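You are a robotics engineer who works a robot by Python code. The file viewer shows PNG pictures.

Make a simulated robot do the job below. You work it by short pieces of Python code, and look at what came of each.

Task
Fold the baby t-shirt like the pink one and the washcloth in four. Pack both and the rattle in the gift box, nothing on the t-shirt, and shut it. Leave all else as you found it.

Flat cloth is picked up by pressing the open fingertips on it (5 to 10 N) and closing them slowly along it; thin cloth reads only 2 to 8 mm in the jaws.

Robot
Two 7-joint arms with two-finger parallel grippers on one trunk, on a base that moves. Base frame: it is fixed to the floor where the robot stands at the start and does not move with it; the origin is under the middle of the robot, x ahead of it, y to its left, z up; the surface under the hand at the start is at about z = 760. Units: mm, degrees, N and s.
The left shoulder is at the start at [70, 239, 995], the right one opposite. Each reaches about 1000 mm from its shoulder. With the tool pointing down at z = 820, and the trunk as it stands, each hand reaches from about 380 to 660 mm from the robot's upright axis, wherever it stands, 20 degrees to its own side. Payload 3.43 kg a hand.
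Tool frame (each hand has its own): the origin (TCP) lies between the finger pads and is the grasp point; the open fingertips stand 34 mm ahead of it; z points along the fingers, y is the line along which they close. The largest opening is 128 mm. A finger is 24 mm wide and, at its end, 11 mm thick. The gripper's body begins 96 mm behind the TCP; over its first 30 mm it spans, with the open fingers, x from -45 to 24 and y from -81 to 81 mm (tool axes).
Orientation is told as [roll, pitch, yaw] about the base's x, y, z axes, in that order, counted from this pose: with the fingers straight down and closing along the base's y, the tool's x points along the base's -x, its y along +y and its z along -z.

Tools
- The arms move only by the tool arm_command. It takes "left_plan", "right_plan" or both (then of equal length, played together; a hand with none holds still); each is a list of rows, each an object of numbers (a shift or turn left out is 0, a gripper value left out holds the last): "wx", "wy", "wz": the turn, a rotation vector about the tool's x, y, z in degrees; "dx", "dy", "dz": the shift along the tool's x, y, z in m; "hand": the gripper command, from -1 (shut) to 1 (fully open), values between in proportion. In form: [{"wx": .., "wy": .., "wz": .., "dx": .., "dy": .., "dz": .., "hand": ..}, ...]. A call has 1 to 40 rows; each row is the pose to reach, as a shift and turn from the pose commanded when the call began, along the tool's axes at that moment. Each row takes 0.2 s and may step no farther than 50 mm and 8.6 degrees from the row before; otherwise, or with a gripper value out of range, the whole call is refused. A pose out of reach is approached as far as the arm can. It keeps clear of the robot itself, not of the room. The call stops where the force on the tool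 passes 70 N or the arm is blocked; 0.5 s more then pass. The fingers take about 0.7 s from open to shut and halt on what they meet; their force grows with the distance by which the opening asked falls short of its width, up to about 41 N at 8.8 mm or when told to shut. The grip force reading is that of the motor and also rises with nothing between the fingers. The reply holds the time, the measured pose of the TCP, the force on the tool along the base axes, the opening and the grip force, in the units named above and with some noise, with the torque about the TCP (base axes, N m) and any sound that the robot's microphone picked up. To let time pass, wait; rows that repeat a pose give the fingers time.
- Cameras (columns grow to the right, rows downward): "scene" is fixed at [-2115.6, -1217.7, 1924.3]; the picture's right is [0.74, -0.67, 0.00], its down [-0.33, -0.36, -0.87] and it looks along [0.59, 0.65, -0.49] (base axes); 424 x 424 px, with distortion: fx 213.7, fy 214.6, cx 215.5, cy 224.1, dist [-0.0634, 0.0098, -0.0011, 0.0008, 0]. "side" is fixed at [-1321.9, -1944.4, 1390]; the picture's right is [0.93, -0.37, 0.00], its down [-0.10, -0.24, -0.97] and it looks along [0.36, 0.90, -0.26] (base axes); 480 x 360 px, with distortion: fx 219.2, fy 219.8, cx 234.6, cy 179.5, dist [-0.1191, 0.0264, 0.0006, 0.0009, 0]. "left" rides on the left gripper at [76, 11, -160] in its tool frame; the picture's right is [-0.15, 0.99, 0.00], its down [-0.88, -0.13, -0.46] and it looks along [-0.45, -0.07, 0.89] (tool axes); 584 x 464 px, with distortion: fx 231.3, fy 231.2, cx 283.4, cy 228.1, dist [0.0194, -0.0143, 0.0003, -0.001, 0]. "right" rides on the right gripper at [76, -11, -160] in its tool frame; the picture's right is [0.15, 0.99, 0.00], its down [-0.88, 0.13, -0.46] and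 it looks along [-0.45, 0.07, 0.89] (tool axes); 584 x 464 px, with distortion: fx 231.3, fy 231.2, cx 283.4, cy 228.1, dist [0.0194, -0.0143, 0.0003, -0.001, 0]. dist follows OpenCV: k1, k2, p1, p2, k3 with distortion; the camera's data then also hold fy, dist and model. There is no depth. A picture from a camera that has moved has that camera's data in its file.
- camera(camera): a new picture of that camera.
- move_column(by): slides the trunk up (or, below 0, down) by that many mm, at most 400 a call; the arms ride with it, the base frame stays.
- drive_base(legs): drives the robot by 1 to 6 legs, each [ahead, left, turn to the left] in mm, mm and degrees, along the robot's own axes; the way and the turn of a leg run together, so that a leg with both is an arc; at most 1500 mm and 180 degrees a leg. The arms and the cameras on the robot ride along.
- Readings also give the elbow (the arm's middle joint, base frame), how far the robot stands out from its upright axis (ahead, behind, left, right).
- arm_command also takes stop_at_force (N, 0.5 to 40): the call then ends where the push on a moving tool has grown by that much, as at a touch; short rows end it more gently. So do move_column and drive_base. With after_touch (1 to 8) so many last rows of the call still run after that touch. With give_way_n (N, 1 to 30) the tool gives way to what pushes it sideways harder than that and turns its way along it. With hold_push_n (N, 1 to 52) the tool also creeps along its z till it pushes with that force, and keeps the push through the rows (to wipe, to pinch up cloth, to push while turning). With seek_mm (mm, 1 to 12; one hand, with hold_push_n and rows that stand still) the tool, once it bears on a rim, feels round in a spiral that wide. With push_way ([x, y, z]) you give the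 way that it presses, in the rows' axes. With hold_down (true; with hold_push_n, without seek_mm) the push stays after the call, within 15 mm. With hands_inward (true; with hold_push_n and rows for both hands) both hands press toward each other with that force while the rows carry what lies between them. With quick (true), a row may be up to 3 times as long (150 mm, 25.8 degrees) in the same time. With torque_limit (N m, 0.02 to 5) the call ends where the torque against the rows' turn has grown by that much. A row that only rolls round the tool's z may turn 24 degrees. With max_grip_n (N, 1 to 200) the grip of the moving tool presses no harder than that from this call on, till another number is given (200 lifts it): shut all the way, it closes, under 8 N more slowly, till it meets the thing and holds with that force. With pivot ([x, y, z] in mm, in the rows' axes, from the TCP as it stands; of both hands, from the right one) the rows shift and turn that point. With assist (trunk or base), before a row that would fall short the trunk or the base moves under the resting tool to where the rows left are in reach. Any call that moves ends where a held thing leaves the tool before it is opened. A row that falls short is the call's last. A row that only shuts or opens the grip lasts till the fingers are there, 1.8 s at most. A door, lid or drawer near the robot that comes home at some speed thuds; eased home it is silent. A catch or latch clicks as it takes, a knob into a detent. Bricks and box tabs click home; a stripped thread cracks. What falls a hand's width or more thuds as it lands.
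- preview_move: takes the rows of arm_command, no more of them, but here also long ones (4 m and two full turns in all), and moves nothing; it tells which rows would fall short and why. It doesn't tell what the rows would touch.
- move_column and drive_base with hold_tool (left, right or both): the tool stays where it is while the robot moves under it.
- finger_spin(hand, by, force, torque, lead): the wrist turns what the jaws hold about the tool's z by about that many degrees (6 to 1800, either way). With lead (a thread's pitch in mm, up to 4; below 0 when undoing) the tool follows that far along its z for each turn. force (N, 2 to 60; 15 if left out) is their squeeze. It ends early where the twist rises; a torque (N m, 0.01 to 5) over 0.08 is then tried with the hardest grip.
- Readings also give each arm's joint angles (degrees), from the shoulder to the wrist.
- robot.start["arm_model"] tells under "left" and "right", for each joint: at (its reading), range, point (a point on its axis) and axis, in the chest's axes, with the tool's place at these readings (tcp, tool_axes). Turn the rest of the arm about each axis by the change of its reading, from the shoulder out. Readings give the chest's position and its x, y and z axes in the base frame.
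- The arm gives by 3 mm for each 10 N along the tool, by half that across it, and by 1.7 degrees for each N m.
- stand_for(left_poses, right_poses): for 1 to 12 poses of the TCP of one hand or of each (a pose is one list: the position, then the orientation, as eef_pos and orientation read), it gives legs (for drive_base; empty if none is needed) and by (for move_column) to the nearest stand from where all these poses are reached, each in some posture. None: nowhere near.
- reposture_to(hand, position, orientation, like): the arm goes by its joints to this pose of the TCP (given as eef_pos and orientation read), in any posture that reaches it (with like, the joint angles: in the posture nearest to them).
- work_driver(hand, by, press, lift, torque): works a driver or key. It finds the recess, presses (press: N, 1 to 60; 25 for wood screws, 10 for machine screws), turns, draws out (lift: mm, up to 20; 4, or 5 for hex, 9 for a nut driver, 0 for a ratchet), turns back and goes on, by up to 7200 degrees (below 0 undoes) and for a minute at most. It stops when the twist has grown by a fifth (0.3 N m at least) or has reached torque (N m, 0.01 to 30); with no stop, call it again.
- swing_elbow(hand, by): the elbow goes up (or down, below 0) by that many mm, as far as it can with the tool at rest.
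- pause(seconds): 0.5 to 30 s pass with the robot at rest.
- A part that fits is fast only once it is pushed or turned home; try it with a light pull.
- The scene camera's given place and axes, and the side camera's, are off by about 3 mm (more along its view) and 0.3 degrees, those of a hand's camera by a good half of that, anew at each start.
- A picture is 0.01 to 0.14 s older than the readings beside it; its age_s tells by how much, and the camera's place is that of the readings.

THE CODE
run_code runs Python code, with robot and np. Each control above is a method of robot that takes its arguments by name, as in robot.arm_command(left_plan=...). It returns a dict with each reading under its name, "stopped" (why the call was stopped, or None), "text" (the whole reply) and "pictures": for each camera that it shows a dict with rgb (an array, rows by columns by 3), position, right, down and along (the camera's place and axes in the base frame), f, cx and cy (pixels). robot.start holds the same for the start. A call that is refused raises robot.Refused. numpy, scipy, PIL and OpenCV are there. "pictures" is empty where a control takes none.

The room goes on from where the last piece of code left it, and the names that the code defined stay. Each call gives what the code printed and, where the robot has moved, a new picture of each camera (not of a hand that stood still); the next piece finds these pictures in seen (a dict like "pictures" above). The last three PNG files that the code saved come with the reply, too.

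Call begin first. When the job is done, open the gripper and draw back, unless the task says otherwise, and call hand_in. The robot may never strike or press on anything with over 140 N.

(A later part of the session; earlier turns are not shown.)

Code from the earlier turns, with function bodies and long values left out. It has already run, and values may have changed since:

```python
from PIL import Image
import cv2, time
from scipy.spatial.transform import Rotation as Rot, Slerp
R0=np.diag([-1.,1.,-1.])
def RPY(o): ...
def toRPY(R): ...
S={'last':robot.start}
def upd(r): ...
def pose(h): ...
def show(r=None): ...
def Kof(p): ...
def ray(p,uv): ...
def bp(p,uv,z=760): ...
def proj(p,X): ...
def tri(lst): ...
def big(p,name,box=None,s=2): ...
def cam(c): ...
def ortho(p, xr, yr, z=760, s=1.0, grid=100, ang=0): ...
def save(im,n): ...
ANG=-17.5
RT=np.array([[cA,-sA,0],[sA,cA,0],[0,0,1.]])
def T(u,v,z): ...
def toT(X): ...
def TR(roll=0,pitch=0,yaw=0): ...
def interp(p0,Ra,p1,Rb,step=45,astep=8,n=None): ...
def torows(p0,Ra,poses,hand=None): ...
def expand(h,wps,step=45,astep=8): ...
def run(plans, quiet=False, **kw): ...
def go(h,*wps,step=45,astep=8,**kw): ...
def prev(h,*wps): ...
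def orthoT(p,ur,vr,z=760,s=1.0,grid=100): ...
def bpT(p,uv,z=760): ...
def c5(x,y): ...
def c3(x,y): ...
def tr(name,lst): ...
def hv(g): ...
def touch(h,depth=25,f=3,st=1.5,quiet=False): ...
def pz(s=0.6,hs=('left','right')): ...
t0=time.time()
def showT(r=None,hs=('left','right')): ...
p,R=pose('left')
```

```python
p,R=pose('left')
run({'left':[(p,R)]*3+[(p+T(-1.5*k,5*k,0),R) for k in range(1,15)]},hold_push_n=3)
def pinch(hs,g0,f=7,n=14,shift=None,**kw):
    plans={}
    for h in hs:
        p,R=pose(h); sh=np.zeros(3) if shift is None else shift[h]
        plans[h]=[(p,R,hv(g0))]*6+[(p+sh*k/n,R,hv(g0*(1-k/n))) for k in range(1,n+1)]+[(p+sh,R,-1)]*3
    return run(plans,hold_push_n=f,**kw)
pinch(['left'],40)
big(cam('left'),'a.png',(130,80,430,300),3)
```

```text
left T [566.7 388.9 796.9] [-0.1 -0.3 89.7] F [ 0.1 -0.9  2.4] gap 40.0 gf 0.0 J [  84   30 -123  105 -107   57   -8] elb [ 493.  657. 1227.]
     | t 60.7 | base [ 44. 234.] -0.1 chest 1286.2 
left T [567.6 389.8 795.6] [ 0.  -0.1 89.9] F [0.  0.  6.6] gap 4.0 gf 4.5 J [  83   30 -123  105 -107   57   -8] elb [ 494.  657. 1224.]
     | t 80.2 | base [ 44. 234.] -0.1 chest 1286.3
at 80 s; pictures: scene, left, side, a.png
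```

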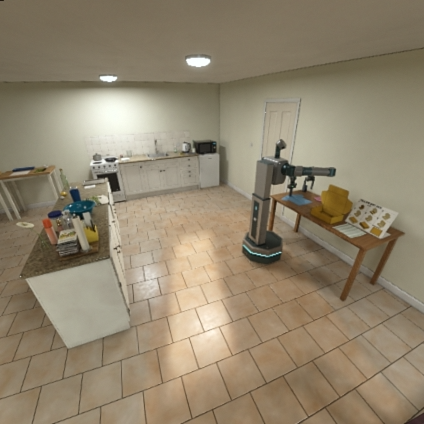

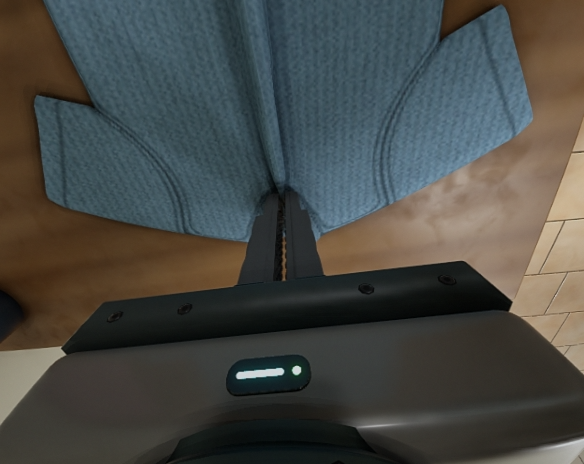

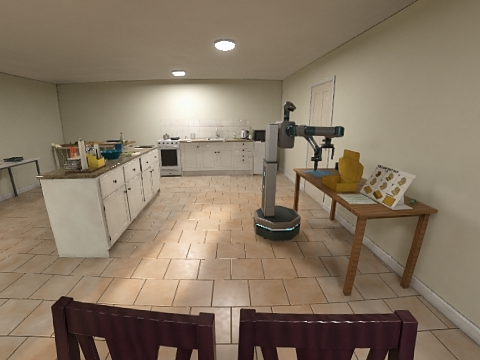

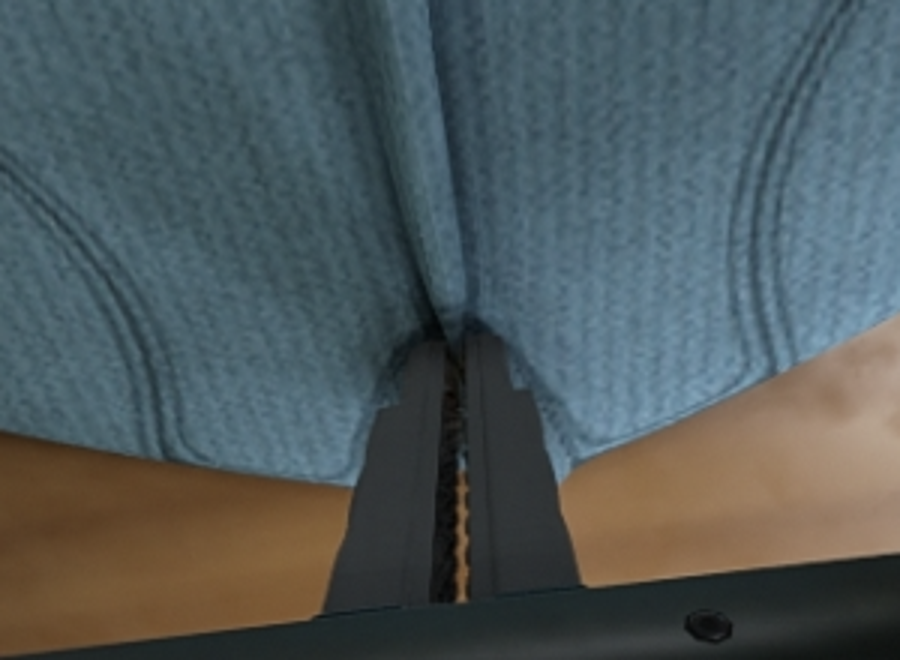

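```python
go('right',(T(470,-20,1020),TR(0,0,-45)))
go('left',(T(567,388,815),None,-1),(T(567,350,880),None,-1),(T(567,300,910),None,-1),step=15)
r=prev('right',(T(480,60,980),TR(0,-25,10)))
big(cam('right'),'a.png',(40,0,584,290),2.2)
```

```text
right T [ 469.7  -20.  1018.3] [ -0.1   0.2 -44.8] F [-1.4  0.5  0. ] gap 128.0 gf 0.2 J [  97   55 -105  136  -94   81  -54] elb [ 379. -340. 1314.]
     | t 82.1 | base [ 44. 234.] -0.1 chest 1286.0 
left T [567.4 297.3 908.2] [ 0.2 -0.4 89.8] F [-0.5  0.  -0.4] gap 2.4 gf 41.0 J [  93   22 -116  110  -96   66   -2] elb [ 518.  602. 1288.]
     | t 85.0 | base [ 44. 234.] -0.1 chest 1277.9 
right hand would fall short: row 3, 4 (row 3: joint 4 at its end (1 is at the shoulder); short by 14.0 mm and 10.0 degrees; the last pose is in reach with the trunk moved by 100.0 mm; with assist the robot looks for a place from which the rows are in reach)
at 85 s; pictures: scene, right, left, side, a.png
```

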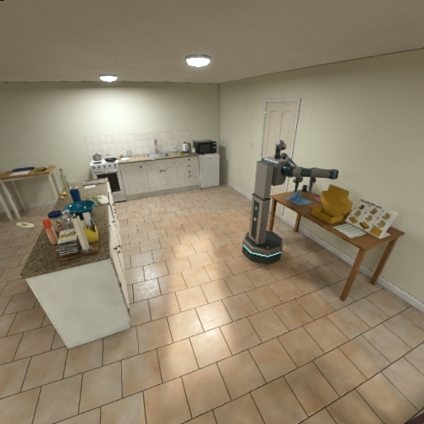

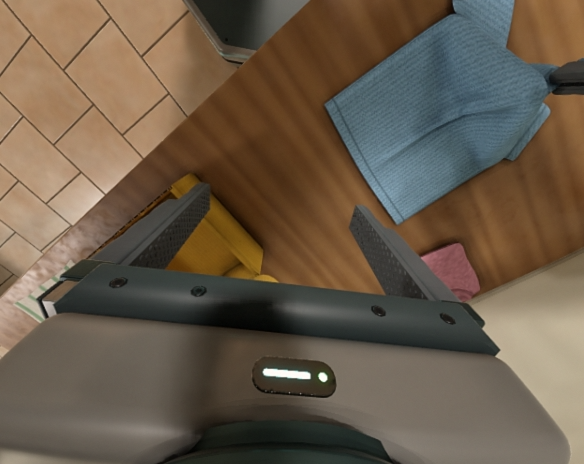

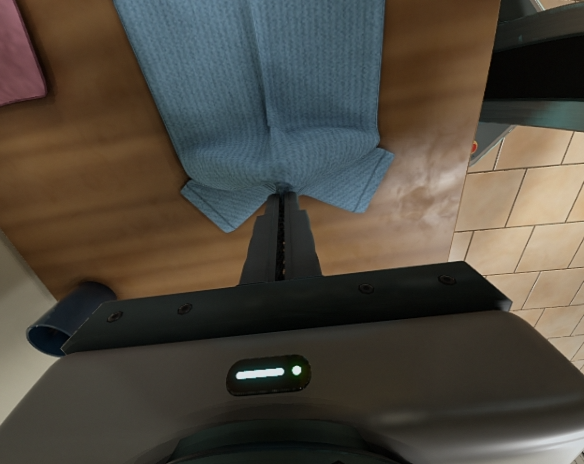

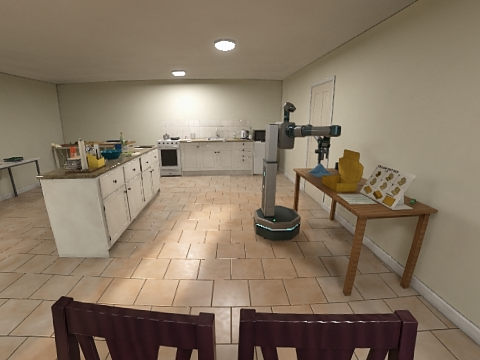

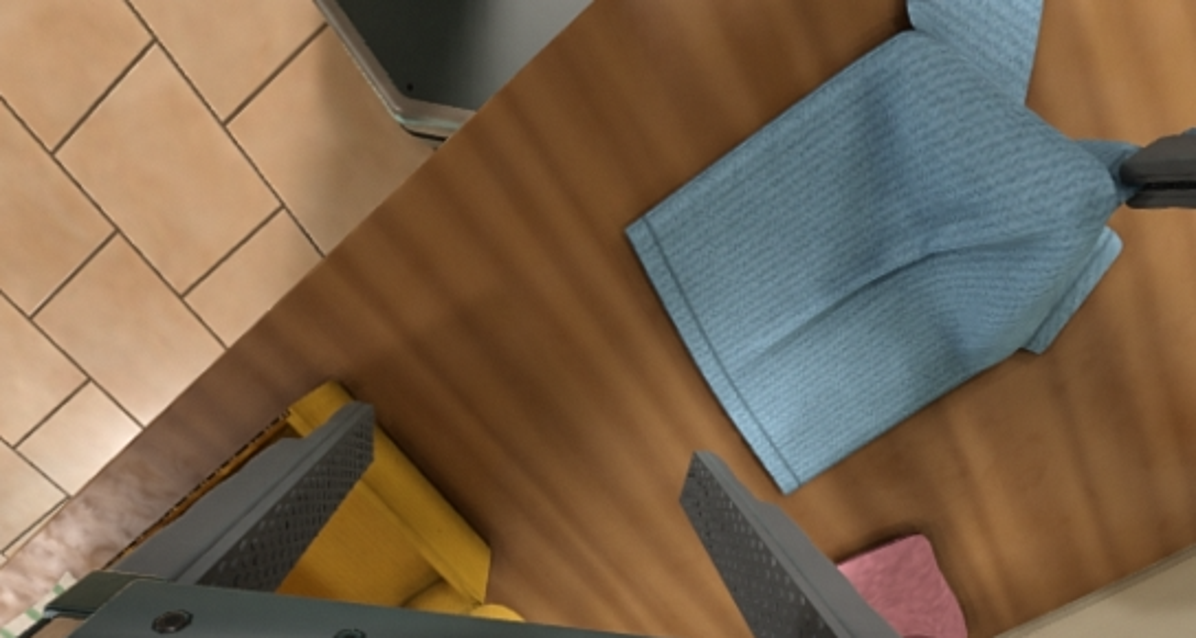

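```python
go('left',(T(567,350,880),None,-1),(T(567,388,820),None,-1),(T(567,392,798),None,-1),step=15)
p,R=pose('left')
run({'left':[(p,R,hv(g)) for g in (12,24,36,48)]+[(p+[0,0,10],R,hv(48)),(p+[0,0,40],R,hv(48))]})
go('left',(T(567,330,1050),None,1))
pL=cam('left')
save(orthoT(pL,(320,850),(0,540),z=763,s=1.8,grid=50),'a.png')
```

```text
left T [567.1 393.5 799.3] [ 0.3 -0.1 89.9] F [ 0.7 -0.4  3.8] gap 2.4 gf 40.5 J [  84   31 -122  106 -106   58   -8] elb [ 492.  666. 1226.]
     | t 87.6 | base [ 44. 234.] -0.2 chest 1275.6 
left T [567.6 393.2 838.1] [ 0.1 -0.5 89.8] F [ 0.1 -0.4  0.3] gap 48.3 gf 0.1 J [  88   32 -122  110 -104   60   -8] elb [ 491.  674. 1248.]
     | t 89.9 | base [ 44. 234.] -0.1 chest 1280.4 
left T [ 566.6  331.2 1049.5] [ 0.  -0.4 89.9] F [-0.2 -0.1 -0.5] gap 128.2 gf 0.0 J [ 107   29 -110  115  -81   74   -7] elb [ 490.  648. 1378.]
     | t 91.5 | base [ 44. 234.] -0.1 chest 1275.2
at 91 s; pictures: scene, left, side, a.png
```

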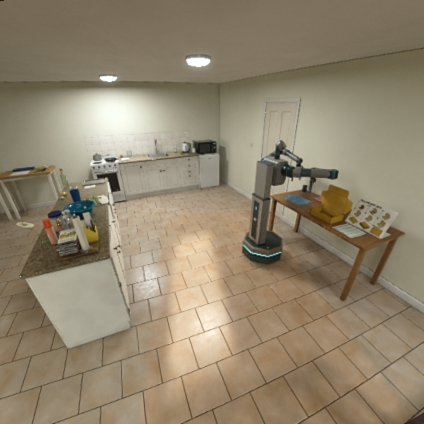

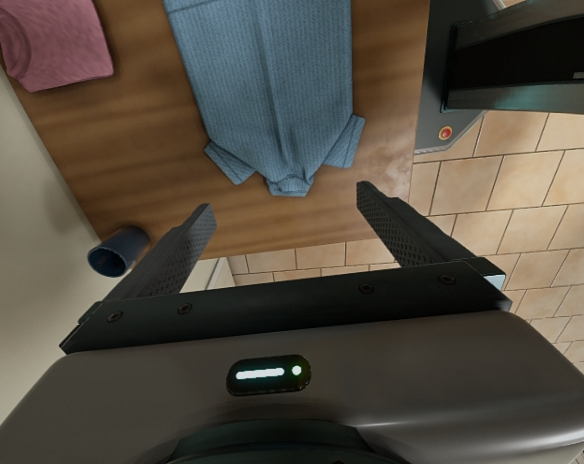

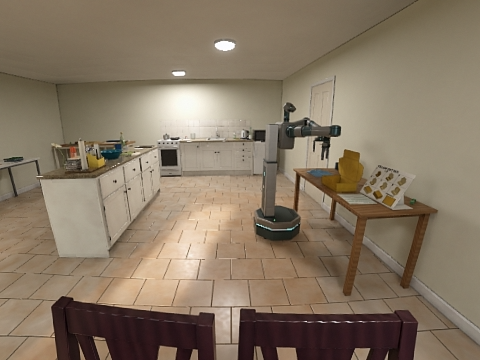

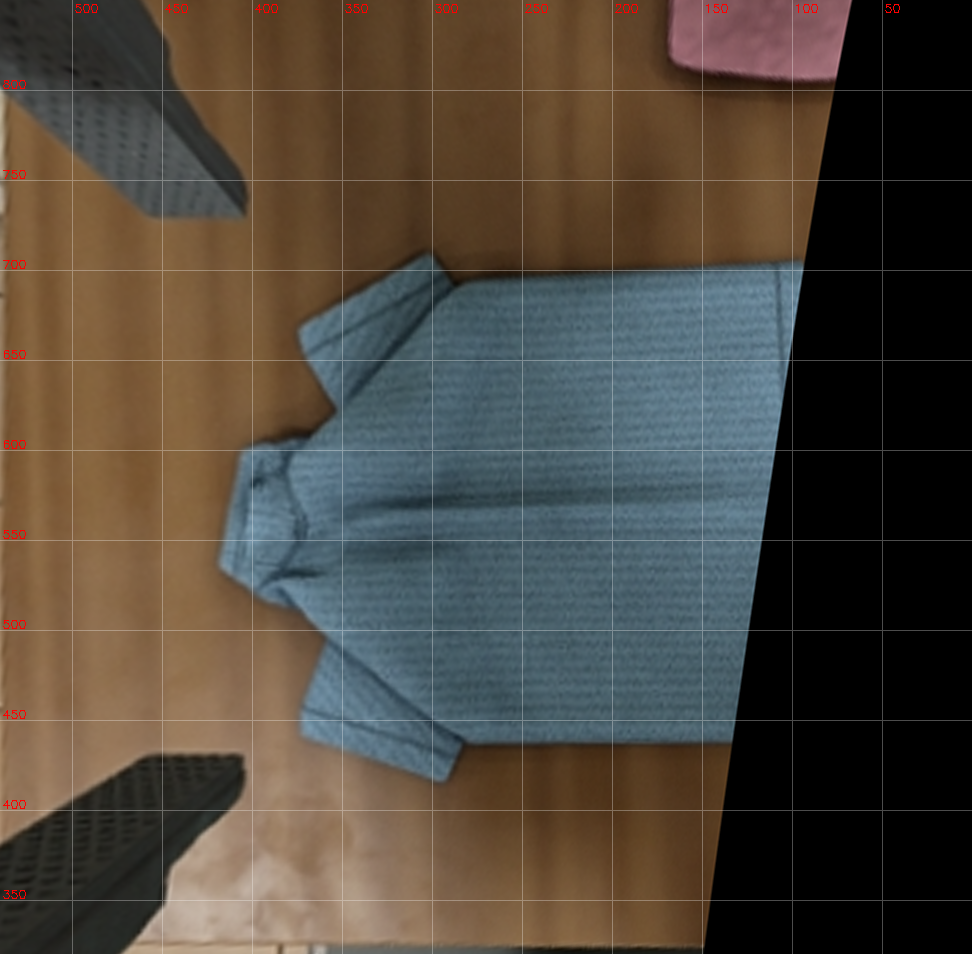

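```python
def go2(lw,rw,step=45,astep=8,**kw):
    # synchronous waypoints for both hands
    cur={h:pose(h) for h in ('left','right')}; out={'left':[],'right':[]}
    for a,b in zip(lw,rw):
        tg={}
        n=1
        for h,w in (('left',a),('right',b)):
            p,R=cur[h]
            p1=p if w[0] is None else np.array(w[0],float); Rb=R if (len(w)<2 or w[1] is None) else w[1]
            tg[h]=(p1,Rb,w[2] if len(w)>2 else None); n=max(n,len(interp(p,R,p1,Rb,step,astep)))
        for h in out:
            seg=interp(*cur[h],tg[h][0],tg[h][1],n=n)
            if tg[h][2] is not None: seg=[(x,y,tg[h][2]) for x,y in seg]
            out[h]+=seg; cur[h]=tg[h][:2]
    return run(out,**kw)
go('left',(T(677,333,900),TR(0,0,90),-1))
go('right',(T(445,150,950),TR(0,0,-20),-1),(T(445,333,850),TR(0,0,0),-1))
```

```text
left T [676.5 333.3 902. ] [ 0.1 -0.1 89.9] F [-1.   0.3  0. ] gap 0.0 gf 31.6 J [  91   22 -114   89  -89   66  -23] elb [ 520.  603. 1276.]
     | t 93.1 | base [ 44. 234.] -0.1 chest 1281.1 
right T [445.1 335.4 851.9] [ 0.1  0.1 -0. ] F [ 0.4 -0.6  0.4] gap 0.0 gf 29.7 J [  79    0 -110  107 -107   75  -69] elb [ 527.   24. 1185.]
     | t 96.4 | base [ 44. 234.] -0.1 chest 1280.7
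at 96 s; pictures: scene, right, left, side
```

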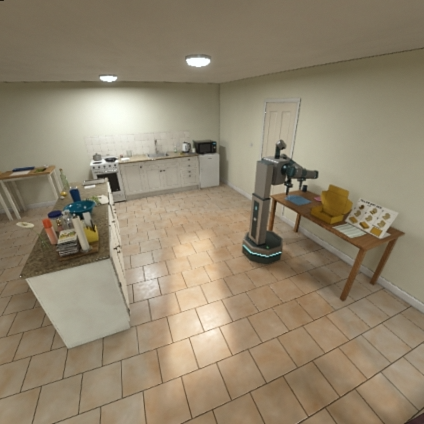

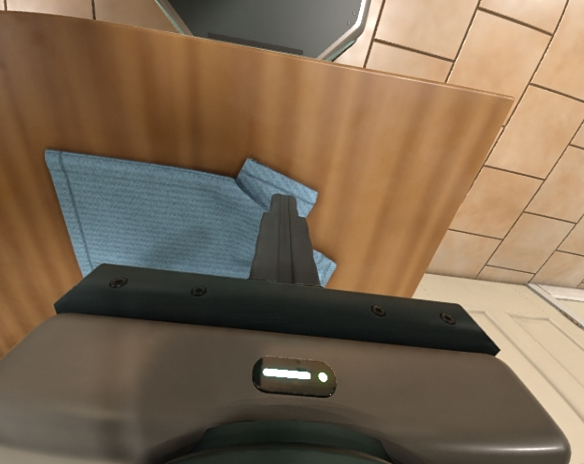

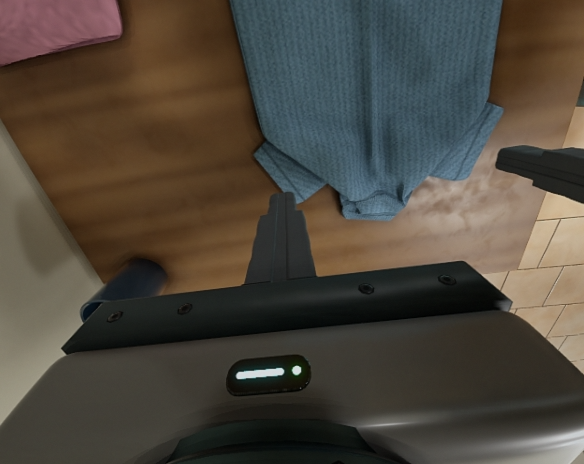

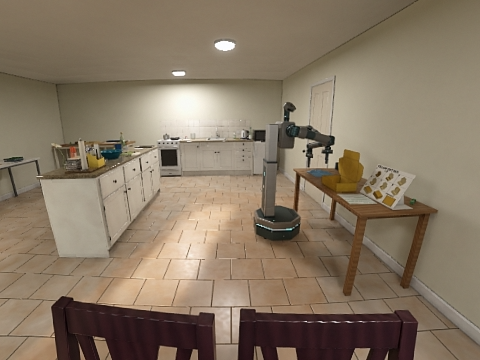

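```python
go2([(T(678,335,808),)],[(T(443,335,808),)],step=25)
touch('left',20); touch('right',20)
def drag(d,f=2.5,step=5,pre=4,**kw):
    n=int(np.ceil(max(np.linalg.norm(v) for v in d.values())/step))
    plans={}
    for h,v in d.items():
        p,R=pose(h); plans[h]=[(p,R)]*pre+[(p+v*k/n,R) for k in range(1,n+1)]
    return run(plans,hold_push_n=f,**kw)
drag({'left':T(70,-3,0),'right':T(-60,-3,0)})
```

```text
left T [679.8 334.5 808.5] [ 0.   0.  89.9] F [ 0.4  0.8 -0.7] gap 0.0 gf 31.8 J [  82   20 -116   82  -94   61  -25] elb [ 521.  581. 1216.]
right T [444.8 333.2 806.9] [ 0.1  0.1 -0. ] F [ 0.1 -0.1 -0.8] gap 0.0 gf 29.7 J [  75    0 -113  104 -111   72  -70] elb [ 523.   26. 1158.]
     | t 98.3 | base [ 44. 234.] -0.1 chest 1280.7 
left T [677.8 331.7 796.3] [ 0.   0.  89.9] F [-0.1 -0.   0.9] gap 0.0 gf 31.7 J [  81   19 -116   81  -94   60  -25] elb [ 521.  584. 1208.]
    stopped in row 11 (left hand): the force on the tool changed by as much as was asked; the commanded pose now l | t 101.0 | base [ 44. 234.] -0.1 chest 1280.7 
right T [443.9 332.4 796.7] [ 0.1  0.2 -0. ] F [-0.4  0.8  1.1] gap 0.0 gf 29.3 J [  74    0 -113  103 -112   72  -70] elb [ 518.   24. 1148.]
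    stopped in row 11 (right hand): the force on the tool changed by as much as was asked; the commanded pose now  | t 103.7 | base [ 44. 234.] -0.1 chest 1280.6 
left T [746.7 329.6 796.1] [ 0.2  0.  89.8] F [-1.9  0.4  3.5] gap 0.0 gf 32.1 J [  79   13 -112   61  -88   63  -40] elb [ 529.  538. 1188.]
right T [382.7 329.6 795.9] [0.1 0.  0. ] F [0.9 0.5 2.7] gap 0.0 gf 29.4 J [  72   -2 -115  110 -116   75  -60] elb [ 512.   37. 1136.]
     | t 108.1 | base [ 44. 234.] -0.1 chest 1280.7
at 108 s; pictures: scene, right, left, side
```

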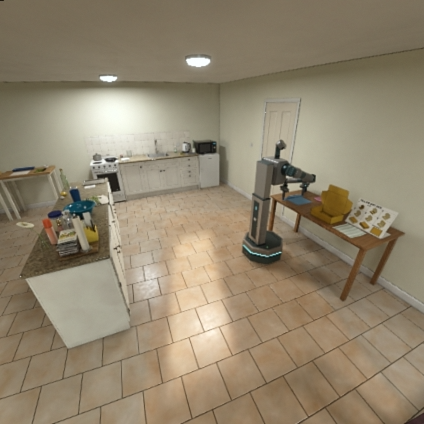

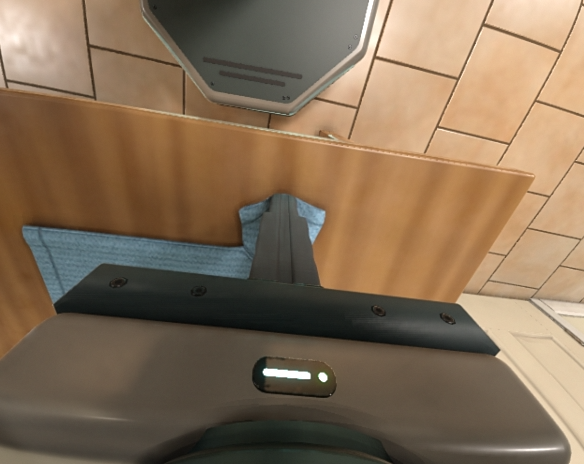

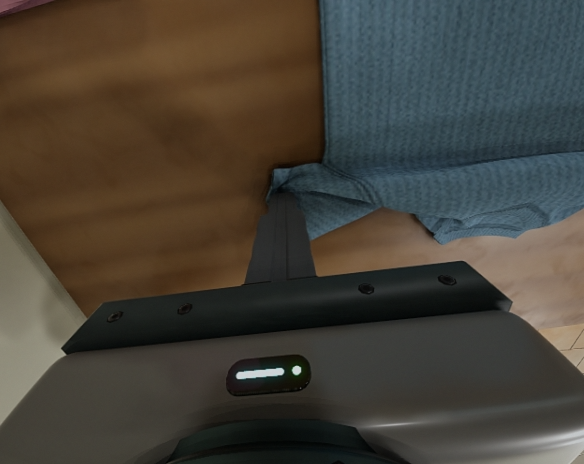

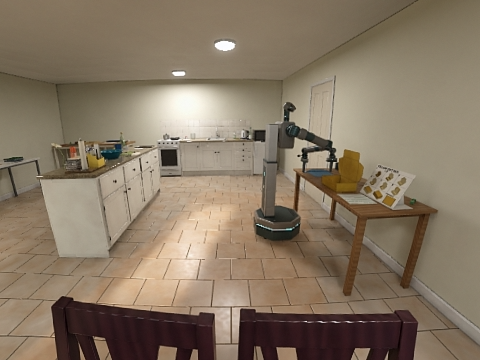

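```python
def up(d,hs=('left','right'),step=20,**kw):
    return run({h:expand(h,[(pose(h)[0]+[0,0,d],None)],step) for h in hs},**kw)
up(40,quiet=True)
go('right',(T(420,200,950),TR(0,0,-30)),(T(480,0,1000),TR(0,0,-90)),quiet=True)
def lookL(u=570,v=300,z=1080,ur=(320,850),vr=(0,540),zz=763,name='a.png',s=1.8):
    go('left',(T(u,v,z),TR(0,0,90),1),quiet=True)
    p=cam('left'); save(orthoT(p,ur,vr,z=zz,s=s,grid=50),name); return p
pL=lookL()
```

```text
at 116 s; pictures: scene, right, left, side, a.png
```

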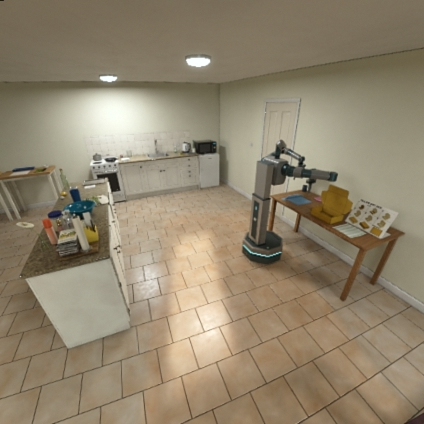

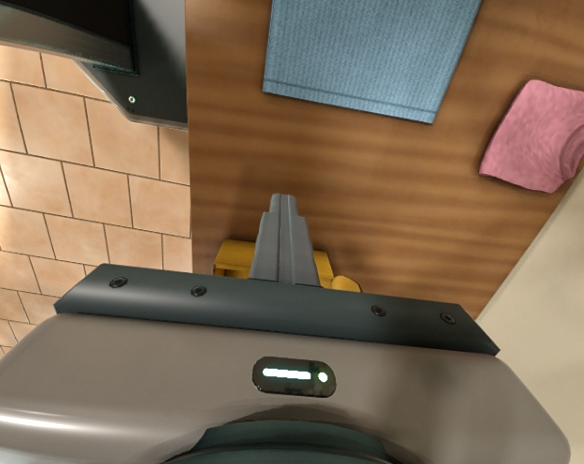

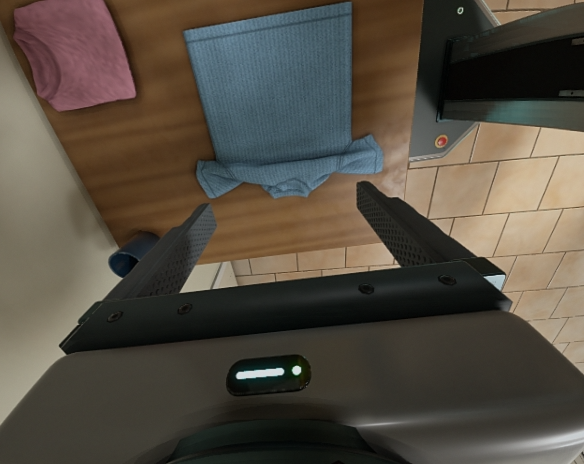

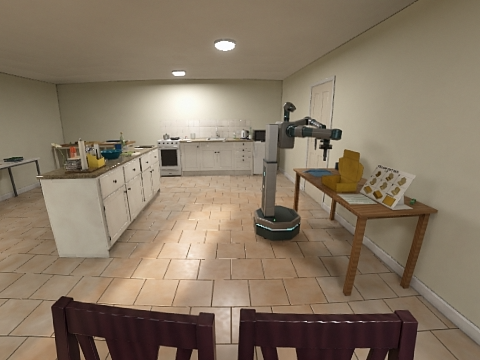

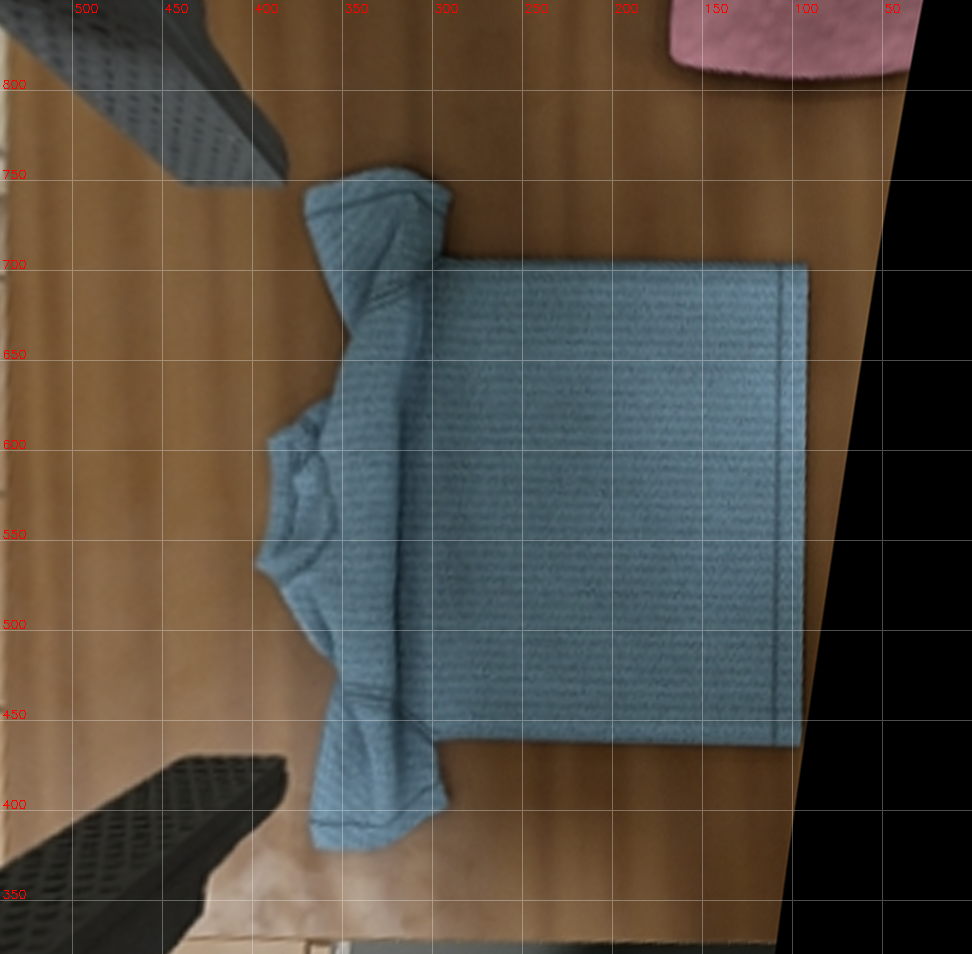

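```python
go2([(T(568,380,900),TR(0,0,90),hv(20)),(T(568,380,815),)],[(T(570,120,900),TR(0,0,-90),hv(100)),(T(570,120,808),)],quiet=True)
touch('right',20); touch('left',30)
drag({'left':T(0,55,0),'right':T(0,0,0)})
```

```text
right T [571.2 118.5 796.5] [  0.1  -0.2 -90.3] F [ 0.6 -0.5  1.5] gap 99.6 gf 0.1 J [  72   29 -104  103 -112   72  -10] elb [ 480. -189. 1149.]
    stopped in row 11 (right hand): the force on the tool changed by as much as was asked; the commanded pose now  | t 121.5 | base [ 44. 234.] -0.1 chest 1280.2 
left T [565.7 379.8 796.9] [ 0.   0.3 89.8] F [ 0.  -0.1  0.9] gap 19.7 gf 0.0 J [  82   30 -120  106 -108   60   -8] elb [ 493.  662. 1213.]
    stopped in row 15 (left hand): the force on the tool changed by as much as was asked; the commanded pose now l | t 124.9 | base [ 44. 234.] -0.1 chest 1280.1 
left T [565.6 433.6 796.9] [-0.1  0.4 89.8] F [ 0.8 -1.8  1.9] gap 19.7 gf 0.0 J [  82   37 -120  107 -108   59  -13] elb [ 469.  705. 1212.]
right T [571.3 118.7 796.2] [  0.1  -0.1 -90.3] F [0.1 1.5 2.4] gap 99.6 gf 0.0 J [  72   29 -104  103 -112   72  -10] elb [ 477. -183. 1152.]
     | t 128.4 | base [ 44. 234.] -0.1 chest 1280.2
at 128 s; pictures: scene, right, left, side
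```

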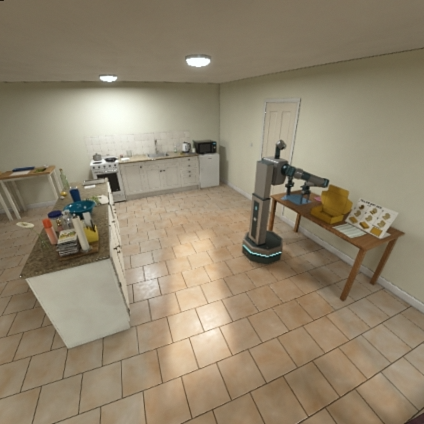

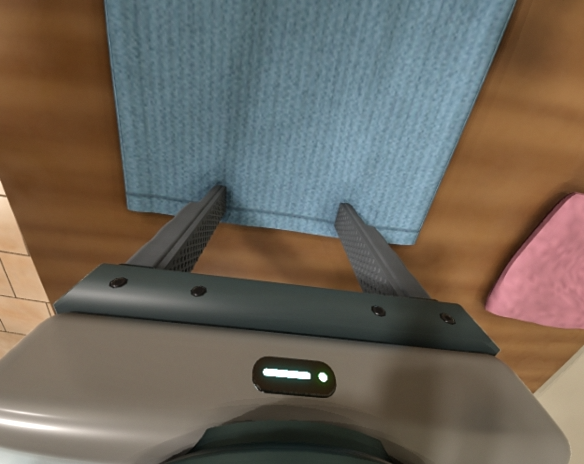

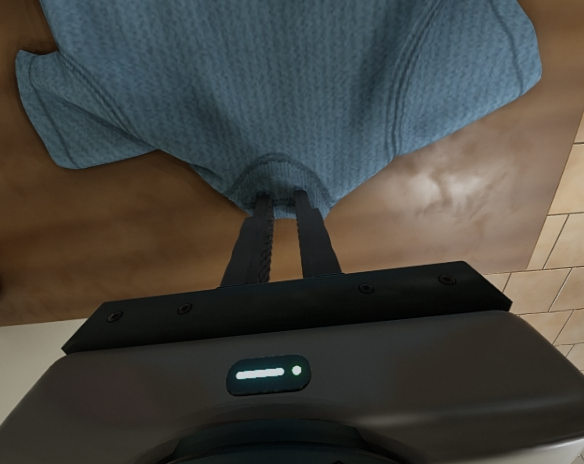

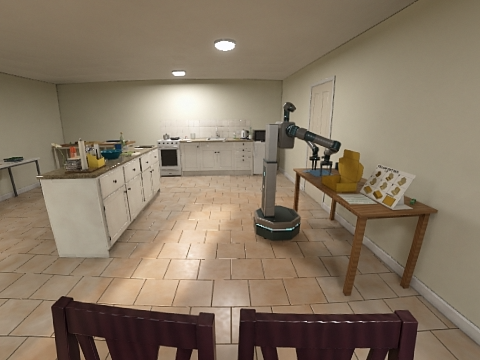

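```python
up(40,quiet=True)
go('right',(T(480,0,1000),TR(0,0,-90)),quiet=True)
pL=lookL(v=340)
```

```text
at 133 s; pictures: scene, right, left, side, a.png
```

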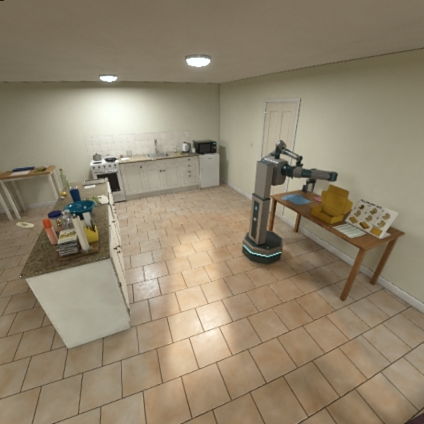

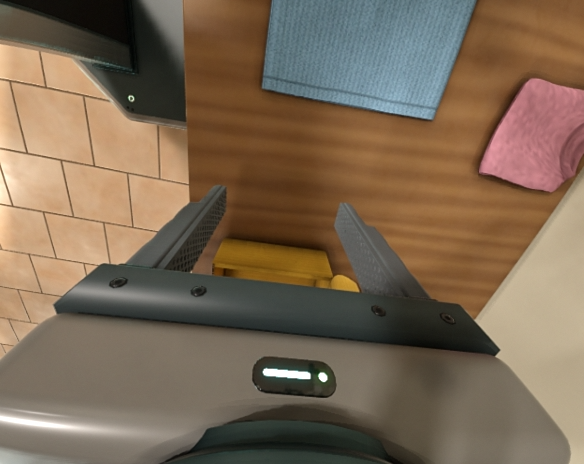

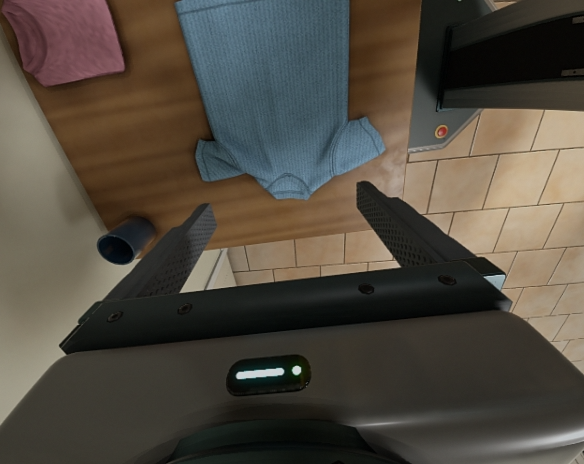

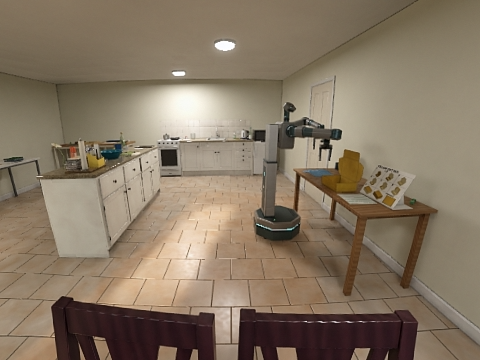

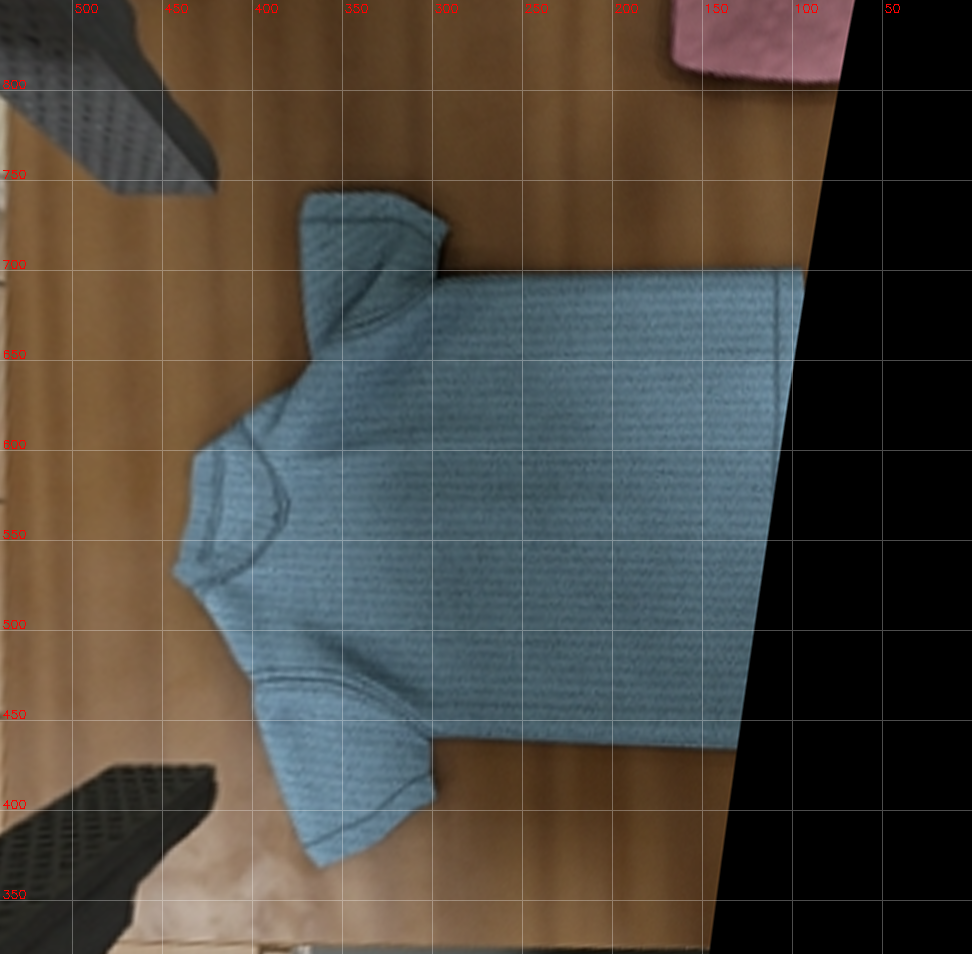

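```python
go('left',(T(728,362,880),TR(0,0,90),-1),quiet=True)
go('right',(T(445,150,950),TR(0,0,-20),-1),(T(388,360,850),TR(0,0,0),-1),quiet=True)
go2([(T(728,362,810),)],[(T(388,360,810),)],step=25,quiet=True)
touch('left',20); touch('right',20)
drag({'left':T(48,3,0),'right':T(-22,2,0)})
up(40,quiet=True)
go('right',(T(420,200,950),TR(0,0,-30)),(T(480,0,1000),TR(0,0,-90)),quiet=True)
pL=lookL(v=340)
```

```text
left T [726.3 363.  796.1] [-0.2  0.1 90. ] F [1.7 0.1 2.3] gap 0.0 gf 28.3 J [  78   19 -112   69  -92   62  -37] elb [ 518.  583. 1193.]
    stopped in row 12 (left hand): the force on the tool changed by as much as was asked; the commanded pose now l | t 143.2 | base [ 44. 234.] -0.1 chest 1287.8 
right T [390.1 358.6 796.9] [-0.1  0.2 -0.3] F [ 0.4 -0.3  1.3] gap 0.0 gf 29.9 J [  69   -4 -113  105 -116   76  -63] elb [ 506.   57. 1125.]
    stopped in row 12 (right hand): the force on the tool changed by as much as was asked; the commanded pose now  | t 146.2 | base [ 44. 234.] -0.1 chest 1287.8 
left T [774.3 366.2 796.6] [ 0.   0.1 90. ] F [-2.1  0.1  2. ] gap 0.0 gf 28.0 J [  77   14 -109   54  -88   64  -48] elb [ 522.  545. 1180.]
right T [368.6 360.2 798.4] [-0.1  0.  -0.3] F [0.9 1.  2.5] gap 0.0 gf 29.2 J [  68   -6 -113  107 -117   78  -60] elb [ 501.   63. 1119.]
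     | t 149.5 | base [ 44. 234.] -0.1 chest 1287.8
at 157 s; pictures: scene, right, side, a.png
```

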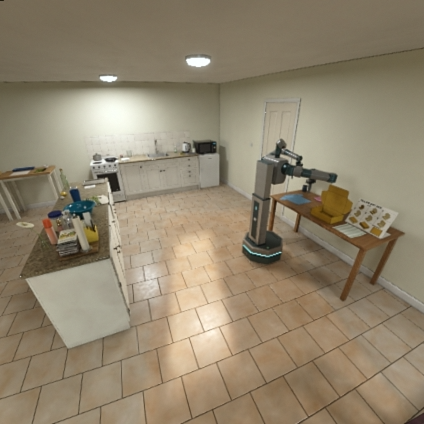

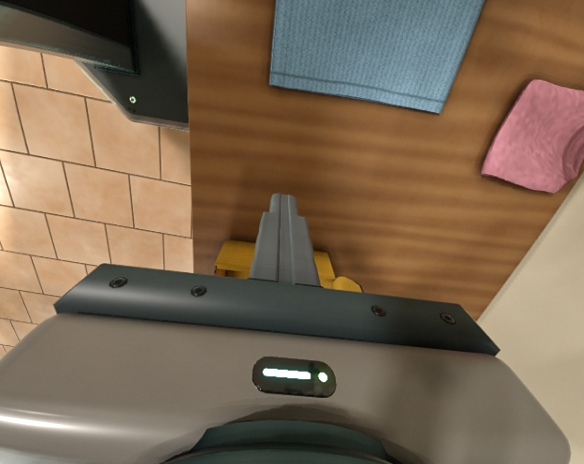

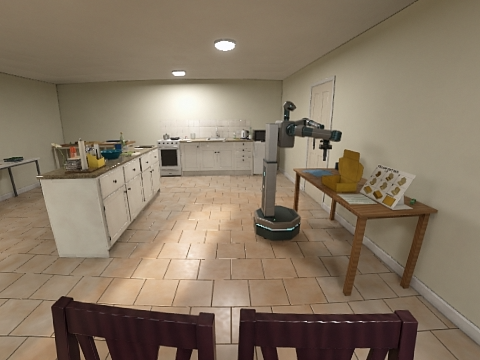

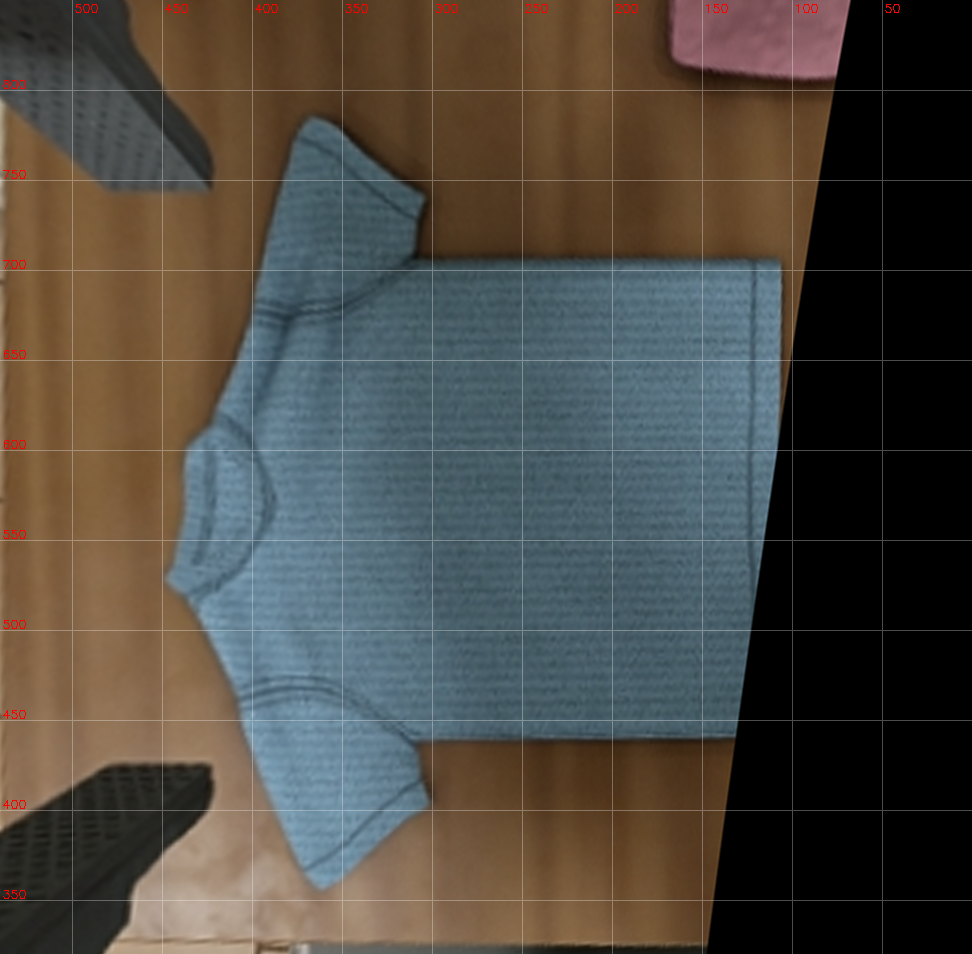

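```python
def RX(a): return Rot.from_euler('x',a,degrees=True).as_matrix()
def RY(a): return Rot.from_euler('y',a,degrees=True).as_matrix()
def RZ(a): return Rot.from_euler('z',a,degrees=True).as_matrix()
def O(yaw,tu=0,tv=0):
    # yaw, then fingers tilted toward +u by tu and toward +v by tv (table axes)
    return RT@RY(-tu)@RX(tv)@RZ(yaw)@R0
w=[(T(590,480,950),O(20)),(T(600,500,850),O(-40,0,-35))]
prev('left',*w)
w=[(T(590,480,950),O(180)),(T(600,490,840),O(255,0,-40))]
prev('left',*w)
```

```text
left hand would fall short: row 8 (row 8: joint 7 at its end (1 is at the shoulder); short by 20.0 mm and 14.0 degrees; another posture of the arm reaches the last pose; with assist the robot looks for a place from which the rows are in reach)
every row is in reach
at 157 s; pictures: scene, side
```

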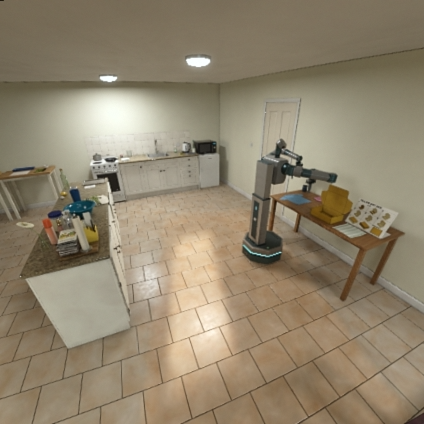

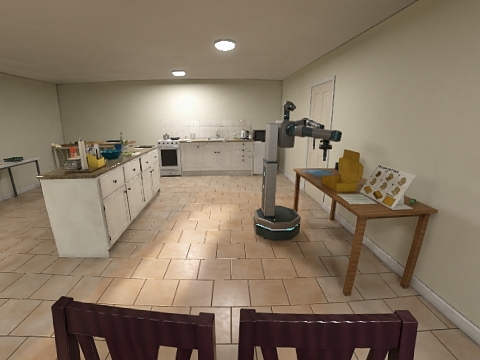

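```python
go('left',(T(590,480,950),O(180)),(T(600,420,850),O(255,0,-50)))
p=cam('left')
Image.fromarray(p['rgb'][20:290,60:520]).rotate(180).resize((1380,810),Image.LANCZOS).save('a.png')
```

```text
left T [599.1 421.9 849.4] [  17.1  -47.7 -112.5] F [-0.5  0.8  1. ] gap 128.1 gf 0.0 J [ 63  53 -97  92 -51  39  81] elb [ 368.  792. 1163.]
     | t 163.2 | base [ 44. 234.] -0.1 chest 1296.2
at 163 s; pictures: scene, left, side, a.png
```

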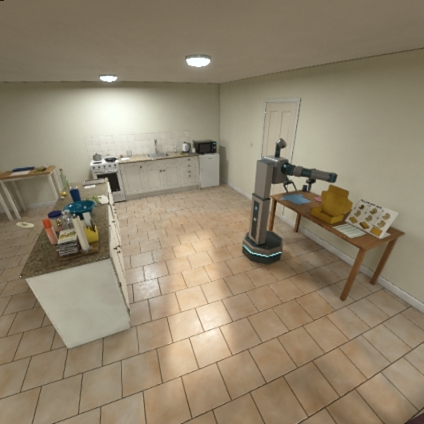

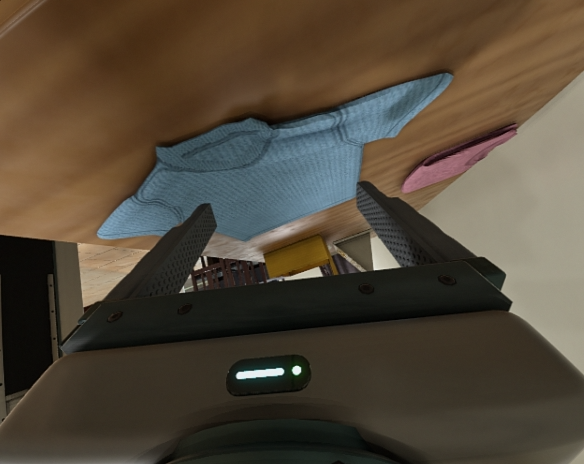

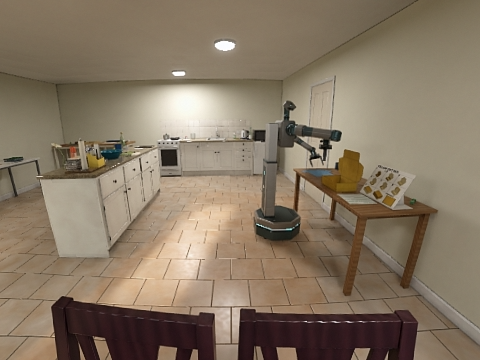

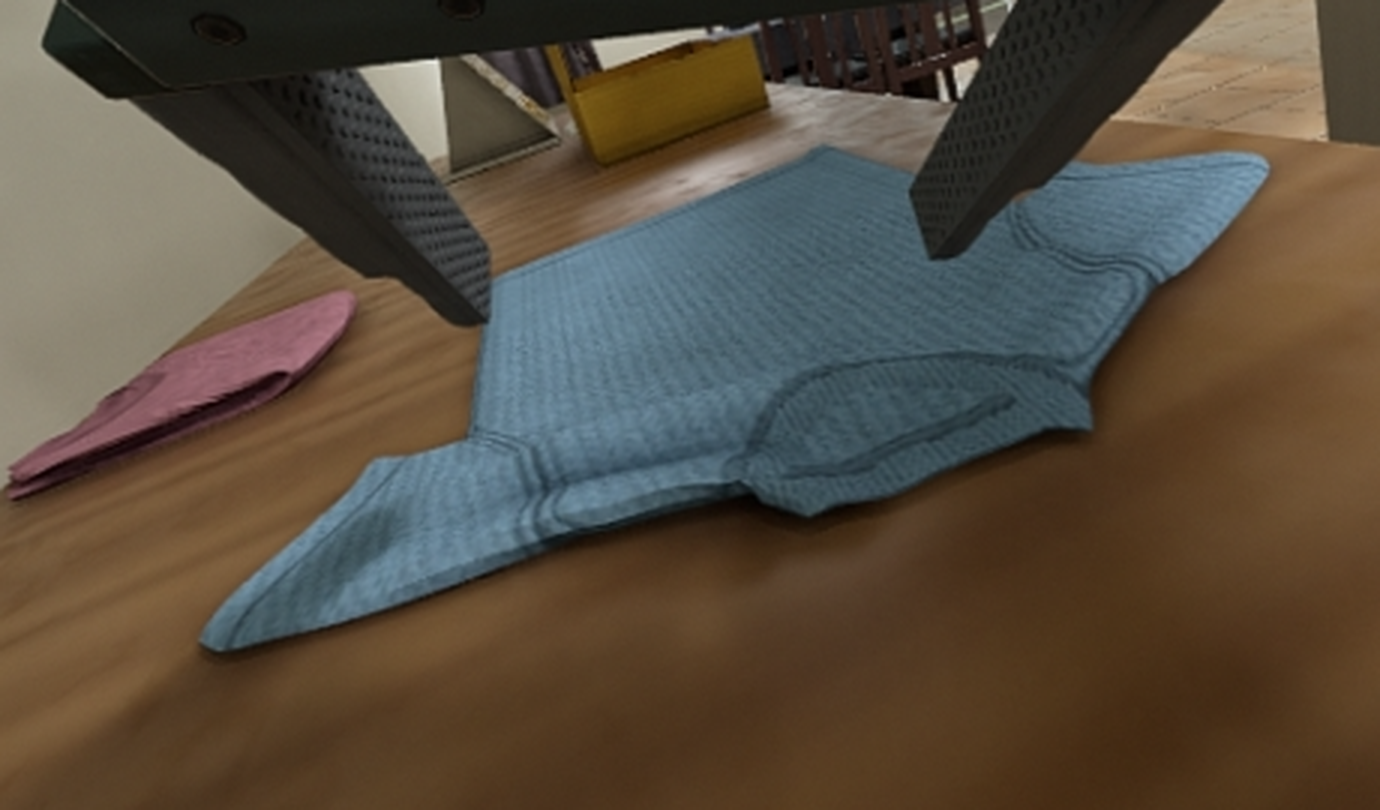

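```python
def pinch(hs,g0,f=7,gs=5,shift=None,**kw):
    plans={}
    n=max(1,int(g0/gs))
    for h in hs:
        p,R=pose(h); sh=np.zeros(3) if shift is None else shift[h]
        plans[h]=[(p,R)]*6+[(p+sh*k/n,R,hv(g0*(1-k/n))) for k in range(1,n+1)]+[(p+sh,R,-1)]*5
    return run(plans,hold_push_n=f,**kw)
go('left',(T(590,570,830),O(262,0,-55)))
go('right',(T(500,200,950),O(-20),hv(24)),(T(565,420,860),O(0),hv(24)),(T(565,420,815),O(0)),quiet=True)
touch('right',25)
pinch(['right'],24)
go('right',(T(565,412,820),None),(T(565,385,862),None),step=12)
p=cam('left')
Image.fromarray(p['rgb'][60:290,130:450]).rotate(180).resize((1280,920),Image.LANCZOS).save('a.png')
```

```text
left T [591.3 568.6 829.5] [  11.4  -54.5 -104. ] F [0.2 0.2 0.3] gap 128.1 gf 0.2 J [ 54  60 -88  76 -35  58  62] elb [ 314.  826. 1152.]
     | t 164.7 | base [ 44. 234.] -0.2 chest 1296.2 
right T [566.9 418.  796. ] [ 0.2  0.  -0.3] F [0.1 0.  1.1] gap 24.2 gf 0.1 J [  70  -11 -105   68 -105   72  -96] elb [ 495.  101. 1141.]
    stopped in row 17 (right hand): the force on the tool changed by as much as was asked; the commanded pose now  | t 173.1 | base [ 44. 234.] -0.1 chest 1295.6 
right T [567.  417.6 795.5] [-0.  -0.2 -0.3] F [-0.3 -0.1  7.6] gap 2.5 gf 19.6 J [  70  -11 -105   68 -105   73  -96] elb [ 496.  104. 1146.]
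     | t 181.3 | base [ 44. 234.] -0.1 chest 1295.1 
right T [564.9 385.3 859.5] [ 0.1 -0.2 -0.3] F [ 0.4 -0.3  0.4] gap 2.5 gf 19.4 J [  76   -5 -103   81 -103   76  -91] elb [ 521.   54. 1182.]
     | t 183.4 | base [ 44. 234.] -0.1 chest 1293.8
at 183 s; pictures: scene, right, left, side, a.png
```

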